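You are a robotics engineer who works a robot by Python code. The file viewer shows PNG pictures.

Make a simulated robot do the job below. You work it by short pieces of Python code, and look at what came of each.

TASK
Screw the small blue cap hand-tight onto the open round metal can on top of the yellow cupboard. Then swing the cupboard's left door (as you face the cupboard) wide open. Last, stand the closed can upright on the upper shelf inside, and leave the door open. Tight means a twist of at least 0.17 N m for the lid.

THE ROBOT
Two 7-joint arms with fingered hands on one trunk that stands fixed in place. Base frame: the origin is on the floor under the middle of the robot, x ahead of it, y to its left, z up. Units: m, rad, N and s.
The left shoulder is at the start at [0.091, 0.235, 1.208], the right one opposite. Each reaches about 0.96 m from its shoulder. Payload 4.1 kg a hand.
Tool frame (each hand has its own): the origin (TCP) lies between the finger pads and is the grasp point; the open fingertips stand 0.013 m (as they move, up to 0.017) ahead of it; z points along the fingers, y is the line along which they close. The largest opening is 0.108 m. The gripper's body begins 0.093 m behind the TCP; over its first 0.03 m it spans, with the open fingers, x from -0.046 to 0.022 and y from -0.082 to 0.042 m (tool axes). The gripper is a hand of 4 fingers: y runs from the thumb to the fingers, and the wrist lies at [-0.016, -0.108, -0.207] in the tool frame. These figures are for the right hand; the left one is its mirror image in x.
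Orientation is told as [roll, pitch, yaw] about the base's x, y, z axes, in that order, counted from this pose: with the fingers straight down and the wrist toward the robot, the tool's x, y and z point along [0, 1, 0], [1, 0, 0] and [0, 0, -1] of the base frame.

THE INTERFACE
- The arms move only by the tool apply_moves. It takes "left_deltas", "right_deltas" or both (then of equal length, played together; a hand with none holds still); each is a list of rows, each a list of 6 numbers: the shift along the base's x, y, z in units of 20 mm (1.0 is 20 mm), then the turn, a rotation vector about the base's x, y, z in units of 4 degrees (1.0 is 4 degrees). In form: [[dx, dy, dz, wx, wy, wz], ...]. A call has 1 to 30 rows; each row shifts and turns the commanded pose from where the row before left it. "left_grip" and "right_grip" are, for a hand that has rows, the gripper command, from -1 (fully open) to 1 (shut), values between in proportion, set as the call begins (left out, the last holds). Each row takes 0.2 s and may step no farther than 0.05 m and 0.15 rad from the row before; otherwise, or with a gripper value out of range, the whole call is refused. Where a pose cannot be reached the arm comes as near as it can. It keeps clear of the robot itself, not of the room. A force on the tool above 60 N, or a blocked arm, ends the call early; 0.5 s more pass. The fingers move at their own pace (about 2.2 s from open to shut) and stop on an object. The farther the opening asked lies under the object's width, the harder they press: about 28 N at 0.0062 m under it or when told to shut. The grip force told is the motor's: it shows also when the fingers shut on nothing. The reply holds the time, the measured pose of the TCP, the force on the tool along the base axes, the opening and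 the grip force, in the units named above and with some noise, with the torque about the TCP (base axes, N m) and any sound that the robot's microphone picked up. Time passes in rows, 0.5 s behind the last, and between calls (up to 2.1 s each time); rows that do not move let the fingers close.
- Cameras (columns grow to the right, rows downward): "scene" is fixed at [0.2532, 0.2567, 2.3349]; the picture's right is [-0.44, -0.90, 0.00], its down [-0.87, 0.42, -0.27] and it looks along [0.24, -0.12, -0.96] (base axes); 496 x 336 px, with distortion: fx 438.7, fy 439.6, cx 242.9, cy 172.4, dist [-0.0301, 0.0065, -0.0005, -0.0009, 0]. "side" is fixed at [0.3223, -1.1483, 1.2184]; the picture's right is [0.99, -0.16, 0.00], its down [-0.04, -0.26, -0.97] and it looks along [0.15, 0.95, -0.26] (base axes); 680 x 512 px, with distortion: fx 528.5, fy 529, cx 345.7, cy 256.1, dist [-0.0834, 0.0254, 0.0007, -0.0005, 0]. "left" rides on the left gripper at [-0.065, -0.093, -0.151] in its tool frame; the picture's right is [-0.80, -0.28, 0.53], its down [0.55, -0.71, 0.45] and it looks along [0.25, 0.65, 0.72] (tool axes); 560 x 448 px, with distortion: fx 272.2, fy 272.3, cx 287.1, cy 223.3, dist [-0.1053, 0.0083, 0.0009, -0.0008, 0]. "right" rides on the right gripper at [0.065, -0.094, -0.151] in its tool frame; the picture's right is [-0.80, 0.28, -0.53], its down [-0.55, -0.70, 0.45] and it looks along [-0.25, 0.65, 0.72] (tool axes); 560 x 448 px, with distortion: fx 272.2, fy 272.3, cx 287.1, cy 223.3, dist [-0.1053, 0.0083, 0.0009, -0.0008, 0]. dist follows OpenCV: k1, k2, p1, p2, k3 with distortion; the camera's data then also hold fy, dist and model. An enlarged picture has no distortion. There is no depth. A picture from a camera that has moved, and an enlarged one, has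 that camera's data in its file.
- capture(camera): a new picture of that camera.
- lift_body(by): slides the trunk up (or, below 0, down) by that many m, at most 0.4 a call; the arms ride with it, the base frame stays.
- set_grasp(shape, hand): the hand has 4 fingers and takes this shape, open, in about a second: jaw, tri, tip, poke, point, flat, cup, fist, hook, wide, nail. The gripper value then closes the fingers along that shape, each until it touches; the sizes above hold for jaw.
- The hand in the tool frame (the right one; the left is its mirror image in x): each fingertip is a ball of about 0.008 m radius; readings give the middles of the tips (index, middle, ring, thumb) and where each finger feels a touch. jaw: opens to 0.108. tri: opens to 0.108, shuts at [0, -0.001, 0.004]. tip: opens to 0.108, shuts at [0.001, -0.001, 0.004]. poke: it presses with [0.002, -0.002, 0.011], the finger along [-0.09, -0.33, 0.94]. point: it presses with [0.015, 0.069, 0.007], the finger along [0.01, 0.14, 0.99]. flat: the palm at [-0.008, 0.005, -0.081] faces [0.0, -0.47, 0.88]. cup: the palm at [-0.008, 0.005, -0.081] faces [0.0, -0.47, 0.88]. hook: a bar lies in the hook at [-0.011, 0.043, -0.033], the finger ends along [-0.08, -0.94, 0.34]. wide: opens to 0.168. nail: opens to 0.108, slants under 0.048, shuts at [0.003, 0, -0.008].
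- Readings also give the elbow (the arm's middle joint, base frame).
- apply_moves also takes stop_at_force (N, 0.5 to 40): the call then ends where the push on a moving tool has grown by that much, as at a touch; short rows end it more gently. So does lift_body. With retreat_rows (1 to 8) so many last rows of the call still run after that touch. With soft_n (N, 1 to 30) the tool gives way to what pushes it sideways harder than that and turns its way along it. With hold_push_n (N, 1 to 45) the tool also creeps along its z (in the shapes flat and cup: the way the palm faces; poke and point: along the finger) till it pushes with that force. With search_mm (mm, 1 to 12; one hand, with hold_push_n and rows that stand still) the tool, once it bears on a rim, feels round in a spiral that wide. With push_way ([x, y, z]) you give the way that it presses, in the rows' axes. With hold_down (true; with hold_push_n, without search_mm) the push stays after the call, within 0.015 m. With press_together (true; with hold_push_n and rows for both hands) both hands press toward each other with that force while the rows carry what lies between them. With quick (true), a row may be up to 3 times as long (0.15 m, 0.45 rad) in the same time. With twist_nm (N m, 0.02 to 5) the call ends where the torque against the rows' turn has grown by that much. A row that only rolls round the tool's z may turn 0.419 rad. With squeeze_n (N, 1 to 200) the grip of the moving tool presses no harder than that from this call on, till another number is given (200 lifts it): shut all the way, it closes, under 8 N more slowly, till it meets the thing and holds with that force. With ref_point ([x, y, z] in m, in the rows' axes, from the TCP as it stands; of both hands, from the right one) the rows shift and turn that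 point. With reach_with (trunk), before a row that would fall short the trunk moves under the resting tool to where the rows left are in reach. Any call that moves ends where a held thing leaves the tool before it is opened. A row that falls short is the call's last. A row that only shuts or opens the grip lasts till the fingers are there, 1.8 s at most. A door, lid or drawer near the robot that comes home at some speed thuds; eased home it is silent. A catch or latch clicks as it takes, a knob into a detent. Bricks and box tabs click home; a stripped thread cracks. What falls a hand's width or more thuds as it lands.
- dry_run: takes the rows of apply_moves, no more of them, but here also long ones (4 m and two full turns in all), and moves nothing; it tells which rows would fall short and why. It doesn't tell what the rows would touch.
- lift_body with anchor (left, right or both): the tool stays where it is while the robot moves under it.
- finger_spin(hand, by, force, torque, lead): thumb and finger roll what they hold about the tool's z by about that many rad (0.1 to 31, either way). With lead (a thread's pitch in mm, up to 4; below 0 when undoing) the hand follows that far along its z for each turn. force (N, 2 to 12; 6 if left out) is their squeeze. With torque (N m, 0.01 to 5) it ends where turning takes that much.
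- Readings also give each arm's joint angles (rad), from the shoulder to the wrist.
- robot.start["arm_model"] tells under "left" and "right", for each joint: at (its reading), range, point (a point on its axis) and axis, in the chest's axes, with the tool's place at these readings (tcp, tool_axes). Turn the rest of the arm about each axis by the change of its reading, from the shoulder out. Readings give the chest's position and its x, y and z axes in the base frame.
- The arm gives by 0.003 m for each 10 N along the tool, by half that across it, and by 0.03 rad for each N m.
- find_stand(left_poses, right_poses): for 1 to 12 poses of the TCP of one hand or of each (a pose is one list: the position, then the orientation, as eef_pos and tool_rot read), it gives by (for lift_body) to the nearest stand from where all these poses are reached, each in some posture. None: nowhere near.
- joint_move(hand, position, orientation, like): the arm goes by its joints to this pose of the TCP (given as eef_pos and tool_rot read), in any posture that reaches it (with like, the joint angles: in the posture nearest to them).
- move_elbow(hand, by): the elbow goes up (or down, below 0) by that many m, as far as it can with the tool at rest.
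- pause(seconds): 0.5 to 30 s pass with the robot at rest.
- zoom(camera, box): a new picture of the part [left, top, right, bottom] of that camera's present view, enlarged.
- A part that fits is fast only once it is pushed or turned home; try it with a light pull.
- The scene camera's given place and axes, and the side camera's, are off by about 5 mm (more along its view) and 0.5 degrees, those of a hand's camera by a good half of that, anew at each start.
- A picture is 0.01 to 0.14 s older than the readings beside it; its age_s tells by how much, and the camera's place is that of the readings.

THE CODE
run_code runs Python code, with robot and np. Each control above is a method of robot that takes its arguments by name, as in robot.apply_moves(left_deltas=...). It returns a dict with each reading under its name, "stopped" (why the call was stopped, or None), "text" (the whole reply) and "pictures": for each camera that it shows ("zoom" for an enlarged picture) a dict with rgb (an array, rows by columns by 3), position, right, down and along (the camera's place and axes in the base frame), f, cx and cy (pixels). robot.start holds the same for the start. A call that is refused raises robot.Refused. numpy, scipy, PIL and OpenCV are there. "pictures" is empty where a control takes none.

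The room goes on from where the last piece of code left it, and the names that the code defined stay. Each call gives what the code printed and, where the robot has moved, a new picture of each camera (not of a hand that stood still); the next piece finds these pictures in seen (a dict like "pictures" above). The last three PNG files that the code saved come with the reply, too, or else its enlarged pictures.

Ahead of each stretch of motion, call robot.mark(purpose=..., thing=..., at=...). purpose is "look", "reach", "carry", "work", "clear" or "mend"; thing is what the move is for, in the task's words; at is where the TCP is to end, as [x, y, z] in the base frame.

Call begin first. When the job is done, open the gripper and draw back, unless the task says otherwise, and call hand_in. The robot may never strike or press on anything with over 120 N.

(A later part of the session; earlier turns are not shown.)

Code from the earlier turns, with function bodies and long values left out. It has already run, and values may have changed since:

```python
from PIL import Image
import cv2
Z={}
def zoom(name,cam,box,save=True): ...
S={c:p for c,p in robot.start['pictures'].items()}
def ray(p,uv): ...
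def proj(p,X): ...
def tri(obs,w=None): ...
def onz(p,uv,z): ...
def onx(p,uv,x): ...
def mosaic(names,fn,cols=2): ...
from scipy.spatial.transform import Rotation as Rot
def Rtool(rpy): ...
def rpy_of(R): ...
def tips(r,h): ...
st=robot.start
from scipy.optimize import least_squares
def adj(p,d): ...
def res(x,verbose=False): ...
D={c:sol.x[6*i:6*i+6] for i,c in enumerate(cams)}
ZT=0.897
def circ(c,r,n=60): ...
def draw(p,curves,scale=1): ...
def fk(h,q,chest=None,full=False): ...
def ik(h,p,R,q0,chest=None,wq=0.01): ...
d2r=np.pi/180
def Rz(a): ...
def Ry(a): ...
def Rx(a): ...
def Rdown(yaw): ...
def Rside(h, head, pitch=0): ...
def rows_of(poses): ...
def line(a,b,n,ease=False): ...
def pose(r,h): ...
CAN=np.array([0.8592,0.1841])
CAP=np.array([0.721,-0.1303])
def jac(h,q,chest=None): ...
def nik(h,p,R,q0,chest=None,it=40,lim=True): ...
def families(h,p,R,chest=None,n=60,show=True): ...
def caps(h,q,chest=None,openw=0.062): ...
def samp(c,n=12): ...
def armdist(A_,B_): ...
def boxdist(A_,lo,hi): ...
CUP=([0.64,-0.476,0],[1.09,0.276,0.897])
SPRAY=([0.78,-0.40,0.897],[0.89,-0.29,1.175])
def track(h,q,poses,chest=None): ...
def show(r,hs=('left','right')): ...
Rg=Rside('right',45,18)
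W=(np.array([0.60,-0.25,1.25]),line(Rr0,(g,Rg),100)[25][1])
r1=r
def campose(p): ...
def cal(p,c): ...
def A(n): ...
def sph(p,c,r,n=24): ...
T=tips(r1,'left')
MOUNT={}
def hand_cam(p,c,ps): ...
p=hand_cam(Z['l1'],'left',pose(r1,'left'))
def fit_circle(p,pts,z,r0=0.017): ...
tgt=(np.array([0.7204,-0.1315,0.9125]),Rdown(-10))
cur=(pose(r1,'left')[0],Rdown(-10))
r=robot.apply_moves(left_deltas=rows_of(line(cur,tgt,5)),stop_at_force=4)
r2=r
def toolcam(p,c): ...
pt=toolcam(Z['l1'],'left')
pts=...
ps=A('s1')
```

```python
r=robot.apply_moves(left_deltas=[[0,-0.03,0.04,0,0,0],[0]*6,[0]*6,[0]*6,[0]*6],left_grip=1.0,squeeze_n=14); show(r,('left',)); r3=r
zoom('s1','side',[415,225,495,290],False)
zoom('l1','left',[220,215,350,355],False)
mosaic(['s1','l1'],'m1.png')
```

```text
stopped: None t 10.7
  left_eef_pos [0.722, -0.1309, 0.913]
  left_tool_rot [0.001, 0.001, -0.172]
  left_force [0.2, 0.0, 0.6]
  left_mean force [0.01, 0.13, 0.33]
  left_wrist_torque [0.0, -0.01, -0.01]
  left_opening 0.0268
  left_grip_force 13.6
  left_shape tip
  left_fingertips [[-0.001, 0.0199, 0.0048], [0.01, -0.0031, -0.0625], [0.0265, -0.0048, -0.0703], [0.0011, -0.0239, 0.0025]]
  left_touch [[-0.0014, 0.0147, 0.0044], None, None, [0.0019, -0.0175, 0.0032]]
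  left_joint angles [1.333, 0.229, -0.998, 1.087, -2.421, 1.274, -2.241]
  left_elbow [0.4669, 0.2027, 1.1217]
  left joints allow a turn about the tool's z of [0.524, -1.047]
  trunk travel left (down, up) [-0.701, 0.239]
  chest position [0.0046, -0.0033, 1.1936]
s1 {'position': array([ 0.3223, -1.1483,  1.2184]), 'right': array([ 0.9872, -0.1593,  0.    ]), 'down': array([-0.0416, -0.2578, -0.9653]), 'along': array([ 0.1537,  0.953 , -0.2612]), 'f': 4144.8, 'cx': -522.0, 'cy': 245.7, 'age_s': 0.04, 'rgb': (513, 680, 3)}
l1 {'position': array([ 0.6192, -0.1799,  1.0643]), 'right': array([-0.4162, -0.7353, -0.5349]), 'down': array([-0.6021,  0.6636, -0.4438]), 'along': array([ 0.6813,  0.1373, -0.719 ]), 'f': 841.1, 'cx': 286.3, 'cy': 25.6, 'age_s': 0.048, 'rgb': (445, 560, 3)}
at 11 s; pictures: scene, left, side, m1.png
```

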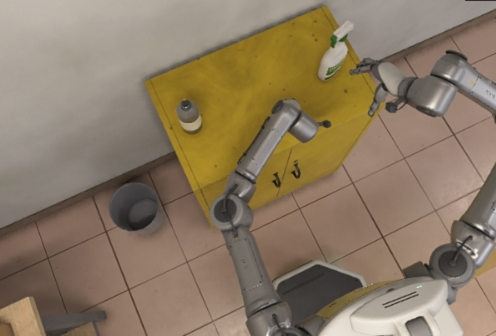

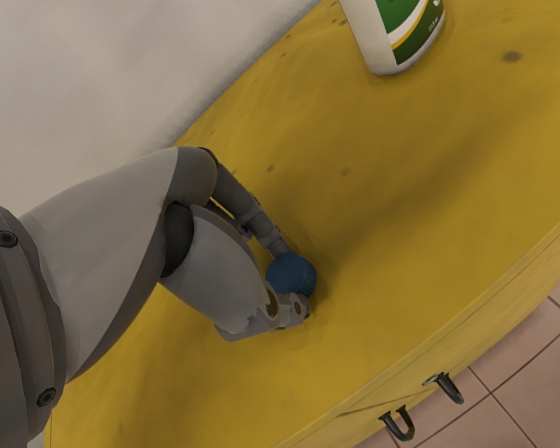

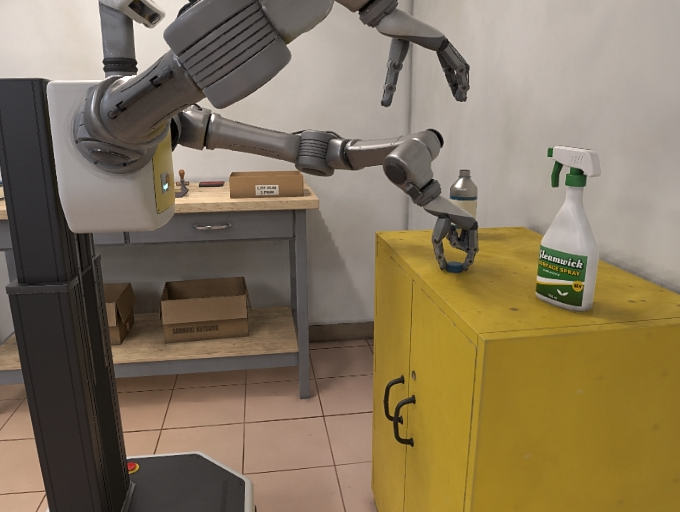

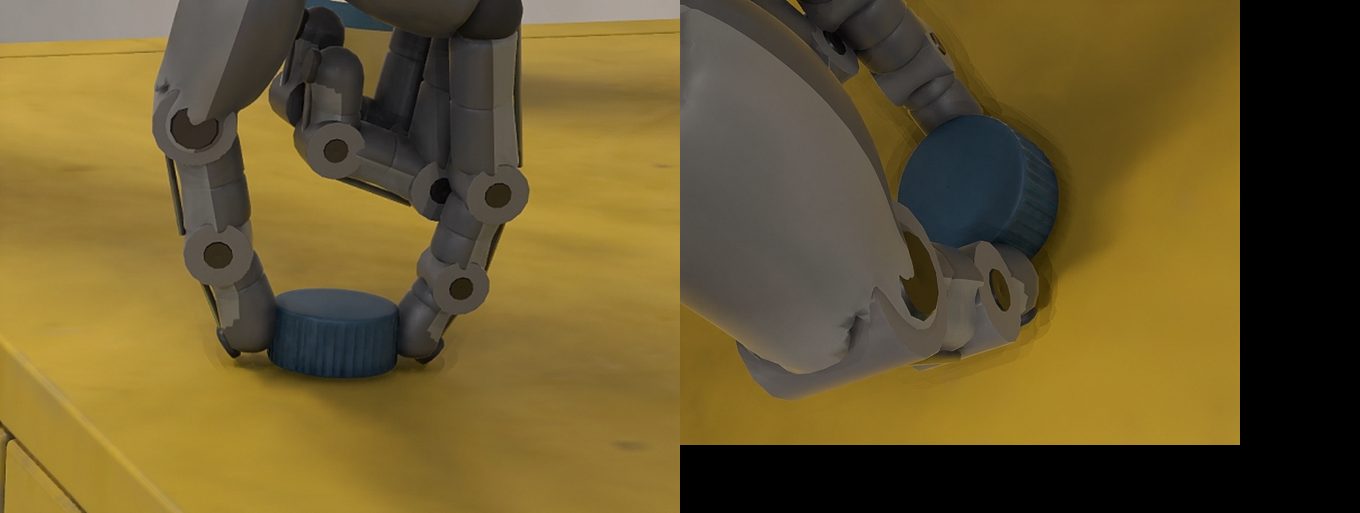

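```python
def bez(P,n,ease=True):
    from math import comb
    P=np.array(P,float); k=len(P)-1; t=np.linspace(0,1,400)[:,None]
    C=sum(comb(k,i)*t**i*(1-t)**(k-i)*P[i] for i in range(k+1))
    L=np.r_[0,np.cumsum(np.linalg.norm(np.diff(C,axis=0),axis=1))]; s=np.linspace(0,1,n+1)
    if ease: s=0.35*s+0.65*(3*s*s-2*s**3)
    return np.array([np.interp(s*L[-1],L,C[:,j]) for j in range(3)]).T, s
def path(P,Ra,Rb,n,r0=0.0,r1=1.0,ease=True):
    C,s=bez(P,n,ease); u=np.clip((s-r0)/(r1-r0),0,1); rv=Rot.from_matrix(Rb@Ra.T).as_rotvec()
    return [(c,Rot.from_rotvec(rv*t).as_matrix()@Ra) for c,t in zip(C,u)]
def candist(A_,c=CAN,z0=0.897,skip=()):
    best=(9,'')
    for k,a in A_.items():
        if k in skip: continue
        P=samp(a); rr=np.linalg.norm(P[:,:2]-c,axis=1)
        d=np.minimum(np.hypot(np.maximum(0,rr-0.036),np.maximum(0,P[:,2]-z0-0.135)),np.hypot(np.maximum(0,rr-0.018),np.maximum(0,P[:,2]-z0-0.18))).min()-a[2]
        if d<best[0]: best=(round(d,3),k)
    return best
pL=np.array([0.7210,-0.1311,0.9133])
PL=path([pL,pL+[0,0,0.16],[0.79,0.04,1.16],np.r_[CAN+[0.001,0],1.112]],Rdown(-10),Rdown(15),15,0.1,0.95)
hd=np.r_[np.cos(45*d2r),np.sin(45*d2r),0]
gR=np.r_[CAN,0.99]+0.009*hd
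PR=path([W[0],[0.62,-0.17,1.12],gR-0.22*hd+[0,0,0.04],gR],W[1],Rg,21,0.0,0.7)
PR=[PR[0]]*5+PR; PL=PL+[PL[-1]]*(len(PR)-len(PL))
qa,ea=track('left',np.array(r3['left_joint angles']),PL); qb,eb=track('right',np.array(r1['right_joint angles']),PR)
for i in range(0,len(PR),2):
    a,b=caps('left',qa[i],openw=0.025),caps('right',qb[i])
    print(i,PL[i][0].round(3),PR[i][0].round(3),armdist(a,b),candist(a),candist(b),boxdist(b,*CUP),boxdist(b,*SPRAY)[0])
print(ea,eb,len(PR),np.abs(np.array(rows_of(PR))).max(0))
print(robot.dry_run(left_deltas=rows_of(PL),right_deltas=rows_of(PR))['text'])
```

```text
0 [ 0.721 -0.131  0.913] [ 0.6  -0.25  1.25] (np.float64(0.139), 'wr-thumb') (np.float64(0.236), 'fore') (np.float64(0.475), 'f1') (np.float64(0.332), 'f3') 0.125
2 [ 0.722 -0.128  0.949] [ 0.6  -0.25  1.25] (np.float64(0.121), 'wr-thumb') (np.float64(0.244), 'fore') (np.float64(0.475), 'f1') (np.float64(0.332), 'f3') 0.125
4 [ 0.73  -0.11   1.005] [ 0.6  -0.25  1.25] (np.float64(0.092), 'cam-f1') (np.float64(0.23), 'f3') (np.float64(0.475), 'f1') (np.float64(0.332), 'f3') 0.125
6 [ 0.748 -0.066  1.062] [ 0.602 -0.243  1.24 ] (np.float64(0.079), 'cam-f1') (np.float64(0.187), 'f3') (np.float64(0.467), 'f1') (np.float64(0.322), 'f3') 0.119
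8 [ 0.775 -0.003  1.103] [ 0.609 -0.22   1.21 ] (np.float64(0.117), 'cam-f1') (np.float64(0.133), 'f3') (np.float64(0.437), 'f1') (np.float64(0.29), 'f3') 0.106
10 [0.805 0.066 1.123] [ 0.622 -0.184  1.173] (np.float64(0.169), 'cam-f1') (np.float64(0.069), 'f3') (np.float64(0.392), 'f1') (np.float64(0.251), 'f3') 0.105
12 [0.834 0.128 1.124] [ 0.643 -0.136  1.134] (np.float64(0.203), 'cam-f1') (np.float64(0.029), 'f3') (np.float64(0.337), 'f1') (np.float64(0.209), 'f3') 0.122
14 [0.854 0.171 1.116] [ 0.67  -0.08   1.099] (np.float64(0.213), 'cam-f1') (np.float64(0.018), 'f1') (np.float64(0.274), 'f1') (np.float64(0.169), 'f3') 0.151
16 [0.86  0.184 1.112] [ 0.703 -0.021  1.067] (np.float64(0.203), 'cam-f1') (np.float64(0.014), 'f1') (np.float64(0.208), 'f1') (np.float64(0.133), 'f3') 0.186
18 [0.86  0.184 1.112] [0.74  0.037 1.041] (np.float64(0.17), 'thumb-thumb') (np.float64(0.014), 'f1') (np.float64(0.145), 'f1') (np.float64(0.091), 'f3') 0.23
20 [0.86  0.184 1.112] [0.779 0.091 1.021] (np.float64(0.121), 'thumb-thumb') (np.float64(0.014), 'f1') (np.float64(0.083), 'f1') (np.float64(0.079), 'f3') 0.231
22 [0.86  0.184 1.112] [0.815 0.136 1.006] (np.float64(0.094), 'f1-f1') (np.float64(0.014), 'f1') (np.float64(0.034), 'f1') (np.float64(0.064), 'f3') 0.236
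24 [0.86  0.184 1.112] [0.845 0.17  0.996] (np.float64(0.08), 'f1-f1') (np.float64(0.014), 'f1') (np.float64(0.01), 'f1') (np.float64(0.054), 'f3') 0.256
26 [0.86  0.184 1.112] [0.866 0.19  0.99 ] (np.float64(0.074), 'f1-f1') (np.float64(0.014), 'f1') (np.float64(0.001), 'f1') (np.float64(0.048), 'f3') 0.281
1.1265641841617193e-05 0.0170182398504599 27 [0.95838597 1.4856111  0.96155386 1.14936112 0.47928211 0.6547953 ]
every row is in reach
left fingertips at the last pose, as now bent (base frame): [[0.879, 0.188, 1.107], [0.853, 0.193, 1.175], [0.847, 0.209, 1.183], [0.836, 0.179, 1.109]]
right fingertips at the last pose, as now bent (base frame): [[0.913, 0.151, 0.998], [0.909, 0.146, 0.98], [0.903, 0.14, 0.965], [0.822, 0.233, 0.983]]
at 11 s; pictures: scene, side
```

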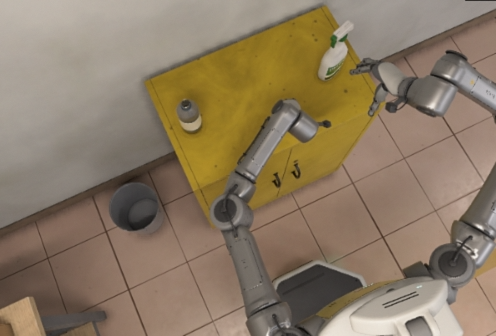

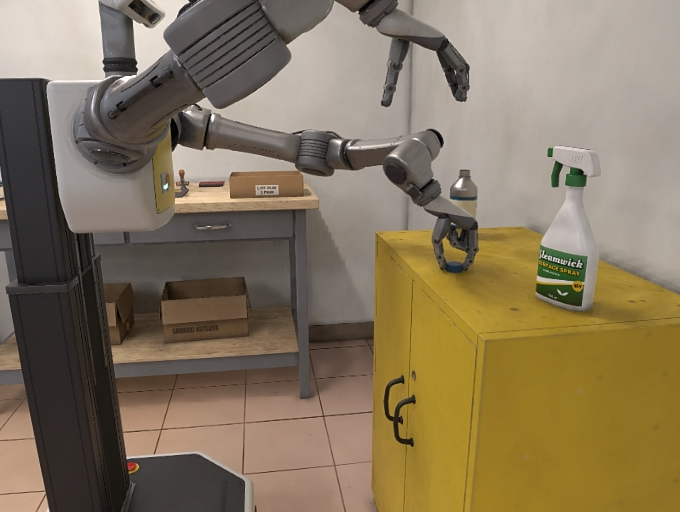

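```python
robot.mark(purpose='carry',thing='small blue cap to the can, while the other hand reaches to steady the can',at=[0.86,0.184,1.112])
r=robot.apply_moves(left_deltas=rows_of(PL),right_deltas=rows_of(PR)); show(r); r4=r
zoom('s1','side',[415,135,515,245],False)
zoom('l1','left',[220,215,370,365],False)
mosaic(['s1','l1'],'m1.png')
```

```text
stopped: None t 17.3
  left_eef_pos [0.8592, 0.1826, 1.1097]
  left_tool_rot [0.005, -0.001, 0.264]
  left_force [0.3, 0.9, -0.5]
  left_wrist_torque [0.01, -0.01, 0.01]
  left_opening 0.0264
  left_grip_force 13.5
  left_shape tip
  left_fingertips [[0.0, 0.0199, 0.003], [0.0086, -0.0027, -0.0631], [0.0265, -0.0048, -0.0703], [0.0015, -0.0238, 0.0029]]
  left_touch [[-0.0001, 0.0162, 0.0041], None, None, [0.0021, -0.018, 0.0037]]
  left_joint angles [1.504, 0.62, -0.799, 0.801, -2.29, 1.408, -2.492]
  left_elbow [0.4615, 0.3315, 1.2376]
  right_eef_pos [0.8633, 0.1904, 0.9885]
  right_tool_rot [1.258, -0.006, -0.79]
  right_force [0.5, -0.2, -0.1]
  right_wrist_torque [0.02, 0.0, 0.02]
  right_opening 0.1079
  right_grip_force 0.1
  right_shape jaw
  right_fingertips [[0.0086, 0.0607, 0.004], [-0.0106, 0.0619, 0.0035], [-0.0281, 0.062, -0.0002], [-0.0069, -0.0617, 0.0023]]
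  right_joint angles [1.66, 0.045, -1.773, 0.789, -2.745, 0.843, 0.065]
  right_elbow [0.4562, -0.1029, 1.2063]
  left joints allow a turn about the tool's z of [0.349, -0.698]
  right joints allow a turn about the tool's z of [1.396, -0.524]
  trunk travel left (down, up) [-0.701, 0.239]
  chest position [0.0061, 0.0012, 1.1951]
s1 {'position': array([ 0.3223, -1.1483,  1.2184]), 'right': array([ 0.9872, -0.1593,  0.    ]), 'down': array([-0.0416, -0.2578, -0.9653]), 'along': array([ 0.1537,  0.953 , -0.2612]), 'f': 2430.6, 'cx': -214.3, 'cy': 564.2, 'age_s': 0.041, 'rgb': (513, 680, 3)}
l1 {'position': array([0.7874, 0.0955, 1.2607]), 'right': array([-0.0675, -0.8409, -0.537 ]), 'down': array([-0.8246,  0.3501, -0.4445]), 'along': array([ 0.5616,  0.4128, -0.7171]), 'f': 777.9, 'cx': 255.6, 'cy': 24.0, 'age_s': 0.048, 'rgb': (445, 560, 3)}
at 17 s; pictures: scene, right, left, side, m1.png
```

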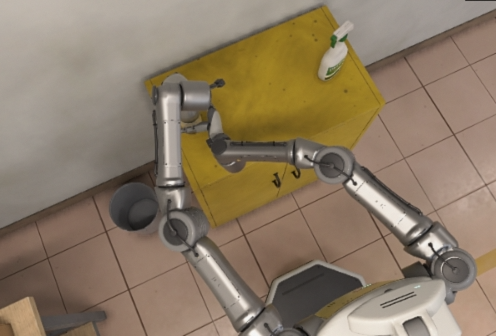

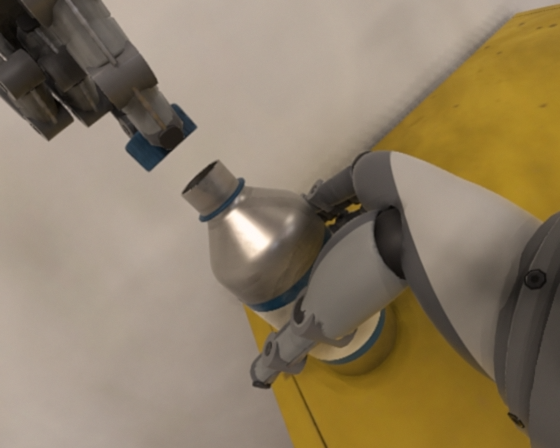

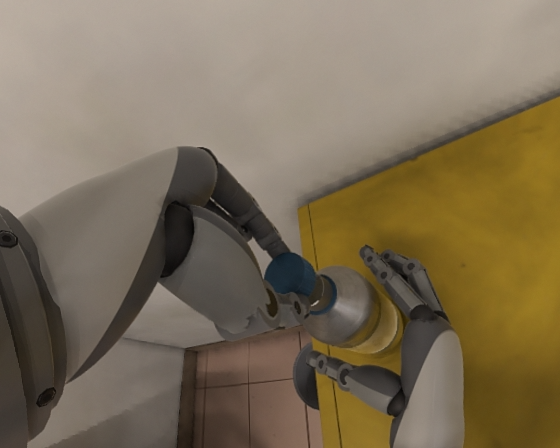

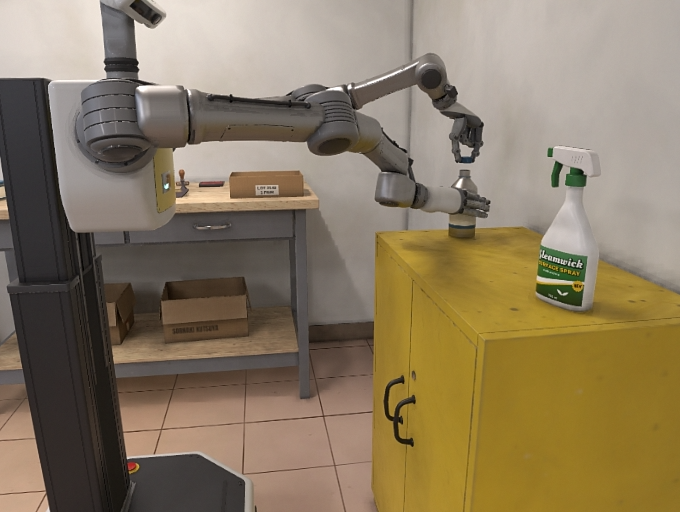

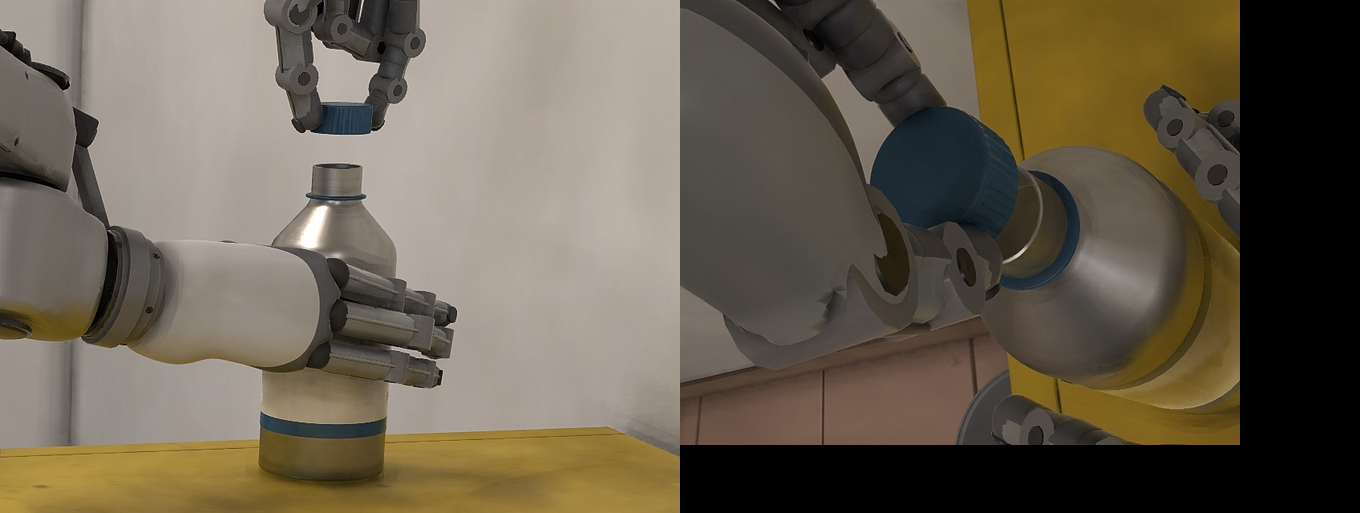

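```python
zoom('r1','right',[110,85,290,235],False)
p=hand_cam(Z['r1'],'right',pose(r4,'right'))
cur=[circ(np.r_[CAN,1.076],0.0142,40),circ(np.r_[CAN,1.058],0.0167,40)]
Image.fromarray(draw(p,cur,2)).save('r1.png')
pR,RR=pose(r4,'right'); print('can centre in right tool',(RR.T@(np.r_[CAN,0.99]-pR)).round(4))
```

```text
r1 {'position': array([0.7103, 0.1687, 1.0953]), 'right': array([-0.3337, -0.7318, -0.5943]), 'down': array([-0.3118,  0.6806, -0.663 ]), 'along': array([ 0.8897, -0.036 , -0.4553]), 'f': 746.4, 'cx': 539.1, 'cy': 412.0, 'age_s': 0.028, 'rgb': (445, 560, 3)}
can centre in right tool [-0.0008  0.0016 -0.0074]
at 17 s; pictures: r1.png
```

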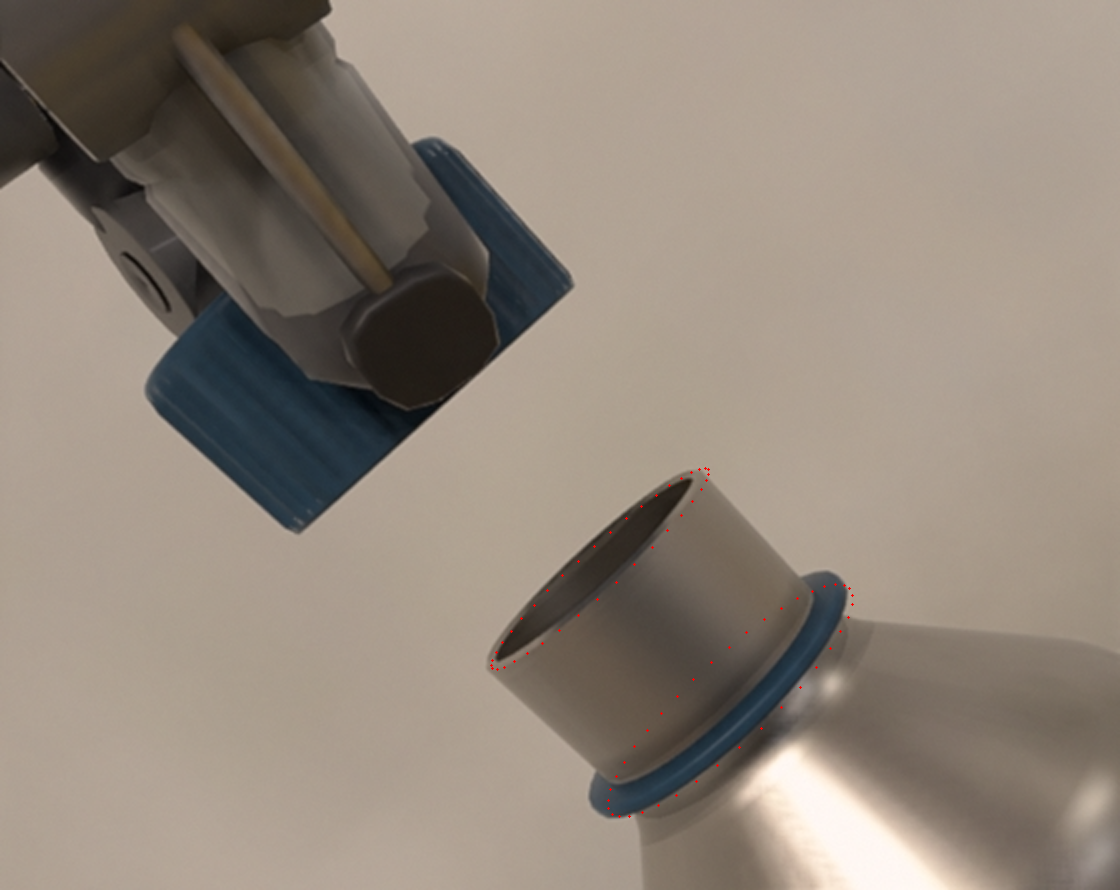

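```python
robot.mark(purpose='reach',thing='metal can (hold it steady)',at=[0.865,0.190,0.99])
r=robot.apply_moves(right_deltas=[[0]*6]*6,right_grip=1.0,squeeze_n=25); show(r); r5=r
zoom('r1','right',[110,85,290,235],False)
zoom('s1','side',[425,140,505,200],False)
Image.fromarray(cv2.resize(Z['r1']['rgb'],None,fx=2,fy=2,interpolation=cv2.INTER_CUBIC)).save('r1.png')
Image.fromarray(cv2.resize(Z['s1']['rgb'],None,fx=2,fy=2,interpolation=cv2.INTER_CUBIC)).save('s1.png')
```

```text
stopped: None t 20.2
  left_eef_pos [0.8593, 0.1831, 1.1096]
  left_tool_rot [0.003, -0.001, 0.264]
  left_force [-0.4, 0.1, 0.6]
  left_mean force [-0.11, -0.07, -0.05]
  left_wrist_torque [0.0, 0.02, 0.01]
  left_opening 0.0254
  left_grip_force 14.0
  left_shape tip
  left_fingertips [[-0.0004, 0.0205, 0.0051], [0.0086, -0.0027, -0.0631], [0.0265, -0.0048, -0.0703], [0.0015, -0.0238, 0.0029]]
  left_touch [[0.0011, 0.0155, 0.0032], None, None, [0.0019, -0.0173, 0.0027]]
  left_joint angles [1.504, 0.62, -0.799, 0.799, -2.288, 1.408, -2.492]
  left_elbow [0.4615, 0.3315, 1.2376]
  right_eef_pos [0.8647, 0.1898, 0.988]
  right_tool_rot [1.257, -0.004, -0.79]
  right_force [-0.4, 0.6, 0.0]
  right_mean force [0.12, 0.36, 0.09]
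  right_wrist_torque [0.02, 0.02, -0.02]
  right_opening 0.0557
  right_grip_force 24.9
  right_shape jaw
  right_fingertips [[0.0086, 0.0372, 0.0042], [-0.0099, 0.0395, 0.0038], [-0.0263, 0.0413, -0.0007], [-0.0039, -0.0382, 0.0034]]
  right_touch [[0.0077, 0.033, 0.0026], [-0.0105, 0.035, 0.0022], [-0.0268, 0.0365, 0.0003], [-0.0041, -0.0336, 0.0018]]
  right_joint angles [1.658, 0.045, -1.773, 0.789, -2.744, 0.843, 0.063]
  right_elbow [0.4562, -0.1029, 1.2063]
  right joints allow a turn about the tool's z of [1.396, -0.524]
  trunk travel left (down, up) [-0.701, 0.239]
  chest position [0.0061, 0.0017, 1.1951]
r1 {'position': array([0.7099, 0.1692, 1.0955]), 'right': array([-0.3349, -0.7326, -0.5925]), 'down': array([-0.3129,  0.6797, -0.6634]), 'along': array([ 0.8888, -0.0368, -0.4568]), 'f': 746.4, 'cx': 539.1, 'cy': 412.0, 'age_s': 0.018, 'rgb': (445, 560, 3)}
s1 {'position': array([ 0.3223, -1.1483,  1.2184]), 'right': array([ 0.9872, -0.1593,  0.    ]), 'down': array([-0.0416, -0.2578, -0.9653]), 'along': array([ 0.1537,  0.953 , -0.2612]), 'f': 4398.1, 'cx': -662.2, 'cy': 979.2, 'age_s': 0.031, 'rgb': (513, 680, 3)}
at 20 s; pictures: scene, right, side, r1.png, s1.png
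```

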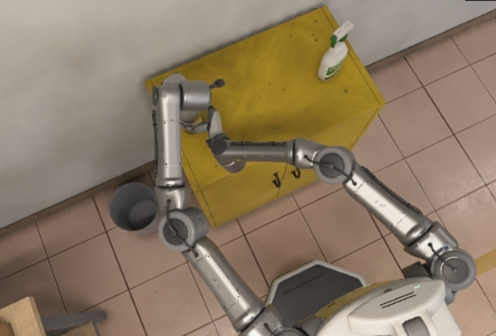

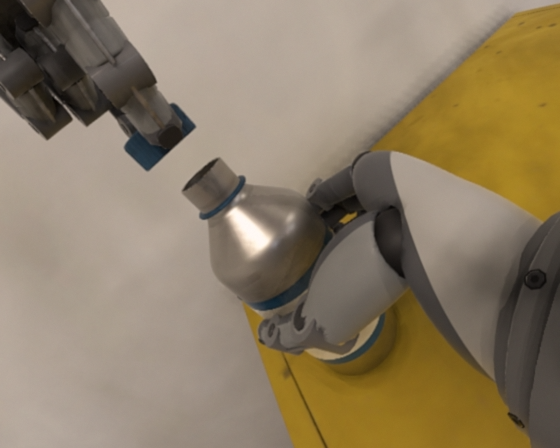

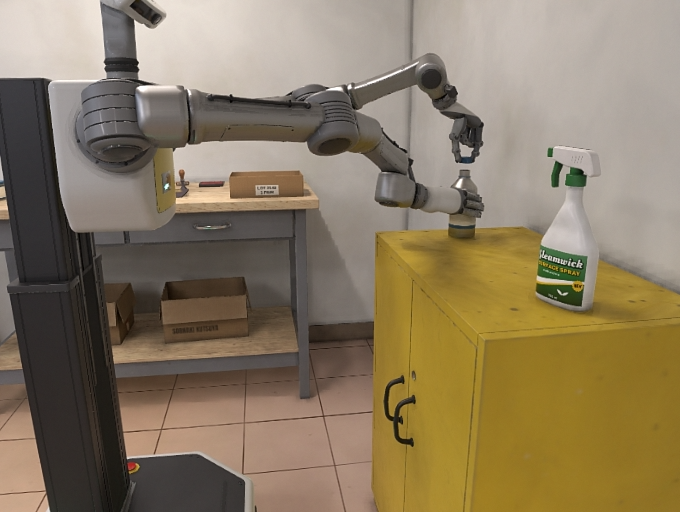

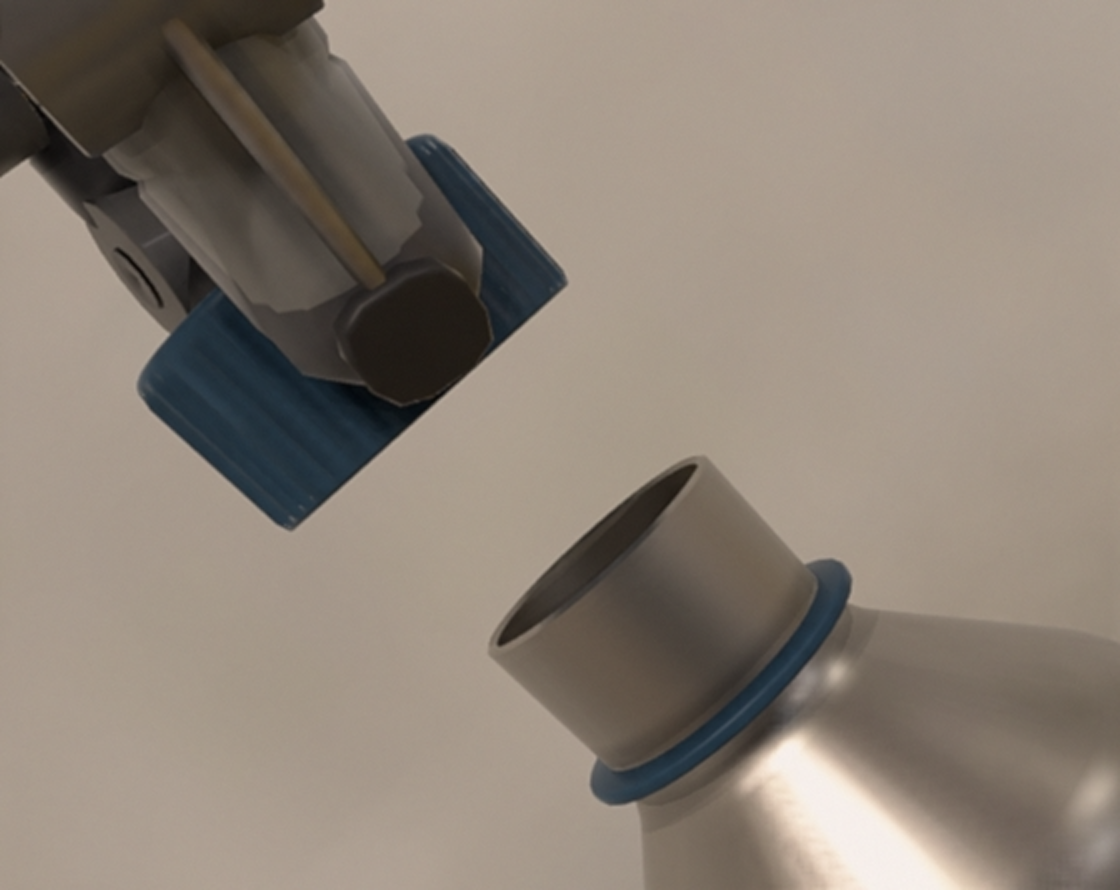

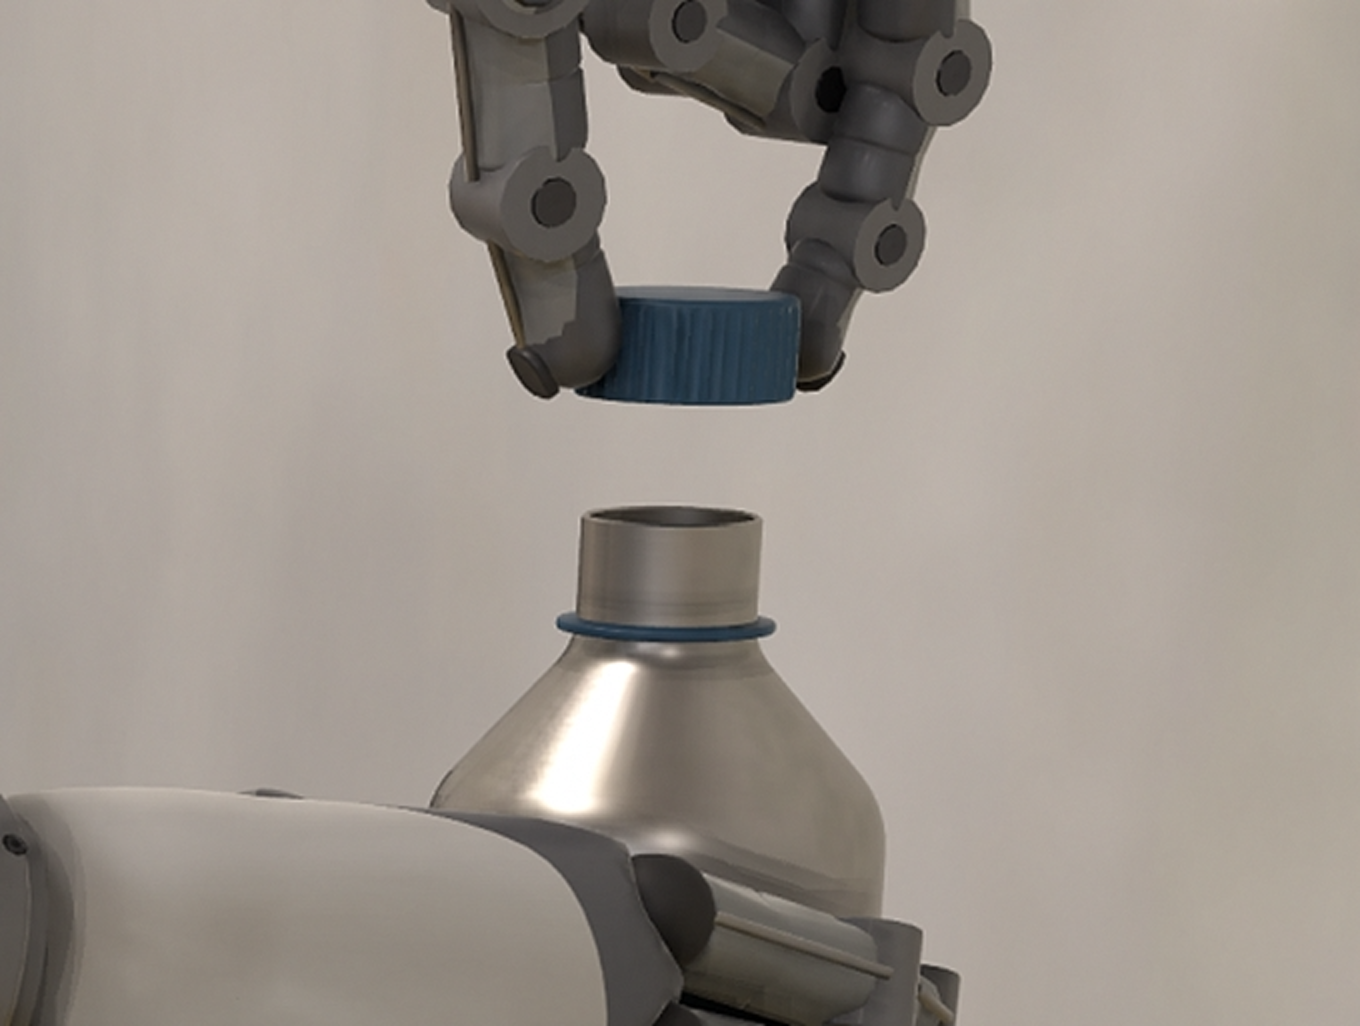

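```python
def bis(p,a,b,sc=2):
    f=lambda uv:((np.array(uv)+.5)/sc-.5)
    d=ray(p,f(a))[1]+ray(p,f(b))[1]; return proj(p,np.array(p['position'])+d)
pr=hand_cam(Z['r1'],'right',pose(r5,'right')); ps=A('s1')
capb=tri([(pr,bis(pr,(291,530),(568,283))),(ps,bis(ps,(573,392),(797,396)))],w=[10,1])
capt=tri([(pr,bis(pr,(134,380),(429,131))),(ps,bis(ps,(578,294),(801,298)))],w=[10,1])
mou=tri([(pr,bis(pr,(489,653),(705,457))),(ps,bis(ps,(581,516),(763,518)))],w=[10,1])
ring=tri([(pr,bis(pr,(594,792),(848,567))),(ps,bis(ps,(556,623),(776,627)))],w=[10,1])
print(capb,capt,mou,ring,sep='\n'); print('offset',mou[0]-capb[0],'cap axis',capt[0]-capb[0],'neck axis',mou[0]-ring[0])
cur=[circ(capb[0],0.0170,50),circ(capt[0],0.0168,50),circ(mou[0],0.0141,50),circ(ring[0],0.0168,50)]
Image.fromarray(draw(pr,cur,2)).save('r1.png'); Image.fromarray(draw(ps,cur,2)[200:700,400:950]).save('s1.png')
```

```text
(array([0.8596, 0.1839, 1.0958]), [0.0, 0.1])
(array([0.8592, 0.1837, 1.1119]), [0.1, 1.0])
(array([0.8582, 0.1825, 1.0767]), [0.0, 0.2])
(array([0.8582, 0.1824, 1.0599]), [0.0, 0.3])
offset [-0.0014 -0.0014 -0.0191] cap axis [-0.0004 -0.0002  0.0161] neck axis [0.00e+00 1.00e-04 1.68e-02]
at 20 s; pictures: r1.png, s1.png
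```

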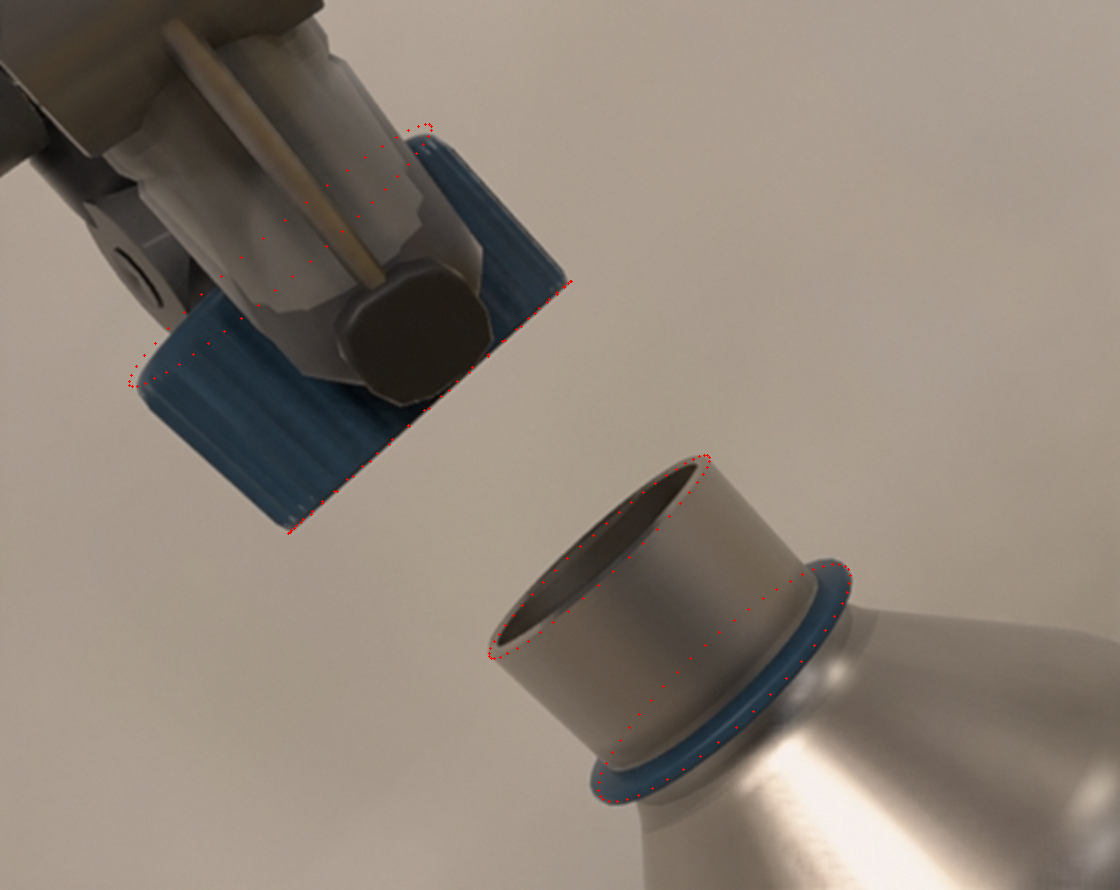

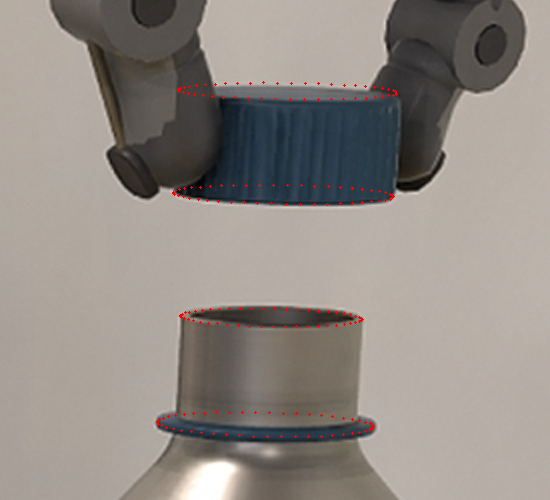

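```python
robot.mark(purpose='carry',thing='small blue cap onto the can neck',at=[0.858,0.182,1.082])
rows=[[-0.07,-0.07,-0.5,0,0,0],[0,0,-0.35,0,0,0]]+[[0,0,-0.1,0,0,0]]*8
r=robot.apply_moves(left_deltas=rows,stop_at_force=3); show(r); r6=r
def look_cap():
    zoom('r1','right',[110,95,290,245],False)
    zoom('s1','side',[425,140,505,200],False)
    Image.fromarray(cv2.resize(Z['r1']['rgb'],None,fx=2,fy=2,interpolation=cv2.INTER_CUBIC)).save('r1.png')
    Image.fromarray(cv2.resize(Z['s1']['rgb'],None,fx=2,fy=2,interpolation=cv2.INTER_CUBIC)).save('s1.png')
look_cap()
```

```text
stopped: stopped in row 10 (left hand): the force on the tool changed by as much as was asked; the commanded pose now lies on the row's line, as far along as the tool got t 23.2
  left_eef_pos [0.8572, 0.1821, 1.082]
  left_tool_rot [0.003, -0.003, 0.264]
  left_force [-0.2, 0.3, 1.7]
  left_wrist_torque [0.0, -0.1, 0.05]
  left_opening 0.026
  left_grip_force 14.1
  left_shape tip
  left_fingertips [[-0.0004, 0.0205, 0.0051], [0.0086, -0.0027, -0.0631], [0.0265, -0.0048, -0.0703], [0.0015, -0.0238, 0.0029]]
  left_touch [[-0.0002, 0.0157, 0.0049], None, None, [0.0017, -0.0173, 0.0019]]
  left_joint angles [1.463, 0.623, -0.817, 0.84, -2.293, 1.381, -2.457]
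  left_elbow [0.4629, 0.3322, 1.2276]
  right_eef_pos [0.8647, 0.1898, 0.9881]
  right_tool_rot [1.257, -0.006, -0.79]
  right_force [-0.2, 0.1, -0.7]
  right_wrist_torque [-0.06, 0.03, -0.04]
  right_opening 0.0548
  right_grip_force 25.2
  right_shape jaw
  right_fingertips [[0.0079, 0.0366, 0.0029], [-0.0099, 0.0395, 0.0038], [-0.0263, 0.0413, -0.0007], [-0.0039, -0.0382, 0.0034]]
  right_touch [[0.0084, 0.0329, 0.0018], [-0.0102, 0.0343, 0.0011], [-0.0273, 0.0359, 0.0015], [-0.004, -0.0333, 0.0024]]
  right_joint angles [1.658, 0.045, -1.773, 0.787, -2.744, 0.843, 0.063]
  right_elbow [0.4562, -0.1029, 1.2063]
  left joints allow a turn about the tool's z of [0.349, -0.698]
  trunk travel left (down, up) [-0.702, 0.238]
  chest position [0.006, 0.0016, 1.1951]
  stopped in row 10 (left hand) the force on the tool changed by as much as was asked; the commanded pose now lies on the row's line, as far along as the tool got
r1 {'position': array([0.7099, 0.1692, 1.0953]), 'right': array([-0.3337, -0.7336, -0.592 ]), 'down': array([-0.3125,  0.6787, -0.6647]), 'along': array([ 0.8893, -0.0369, -0.4557]), 'f': 750.9, 'cx': 539.4, 'cy': 382.8, 'age_s': 0.017, 'rgb': (445, 560, 3)}
s1 {'position': array([ 0.3223, -1.1483,  1.2184]), 'right': array([ 0.9872, -0.1593,  0.    ]), 'down': array([-0.0416, -0.2578, -0.9653]), 'along': array([ 0.1537,  0.953 , -0.2612]), 'f': 4398.1, 'cx': -662.2, 'cy': 979.2, 'age_s': 0.03, 'rgb': (513, 680, 3)}
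at 23 s; pictures: scene, left, side, r1.png, s1.png
```

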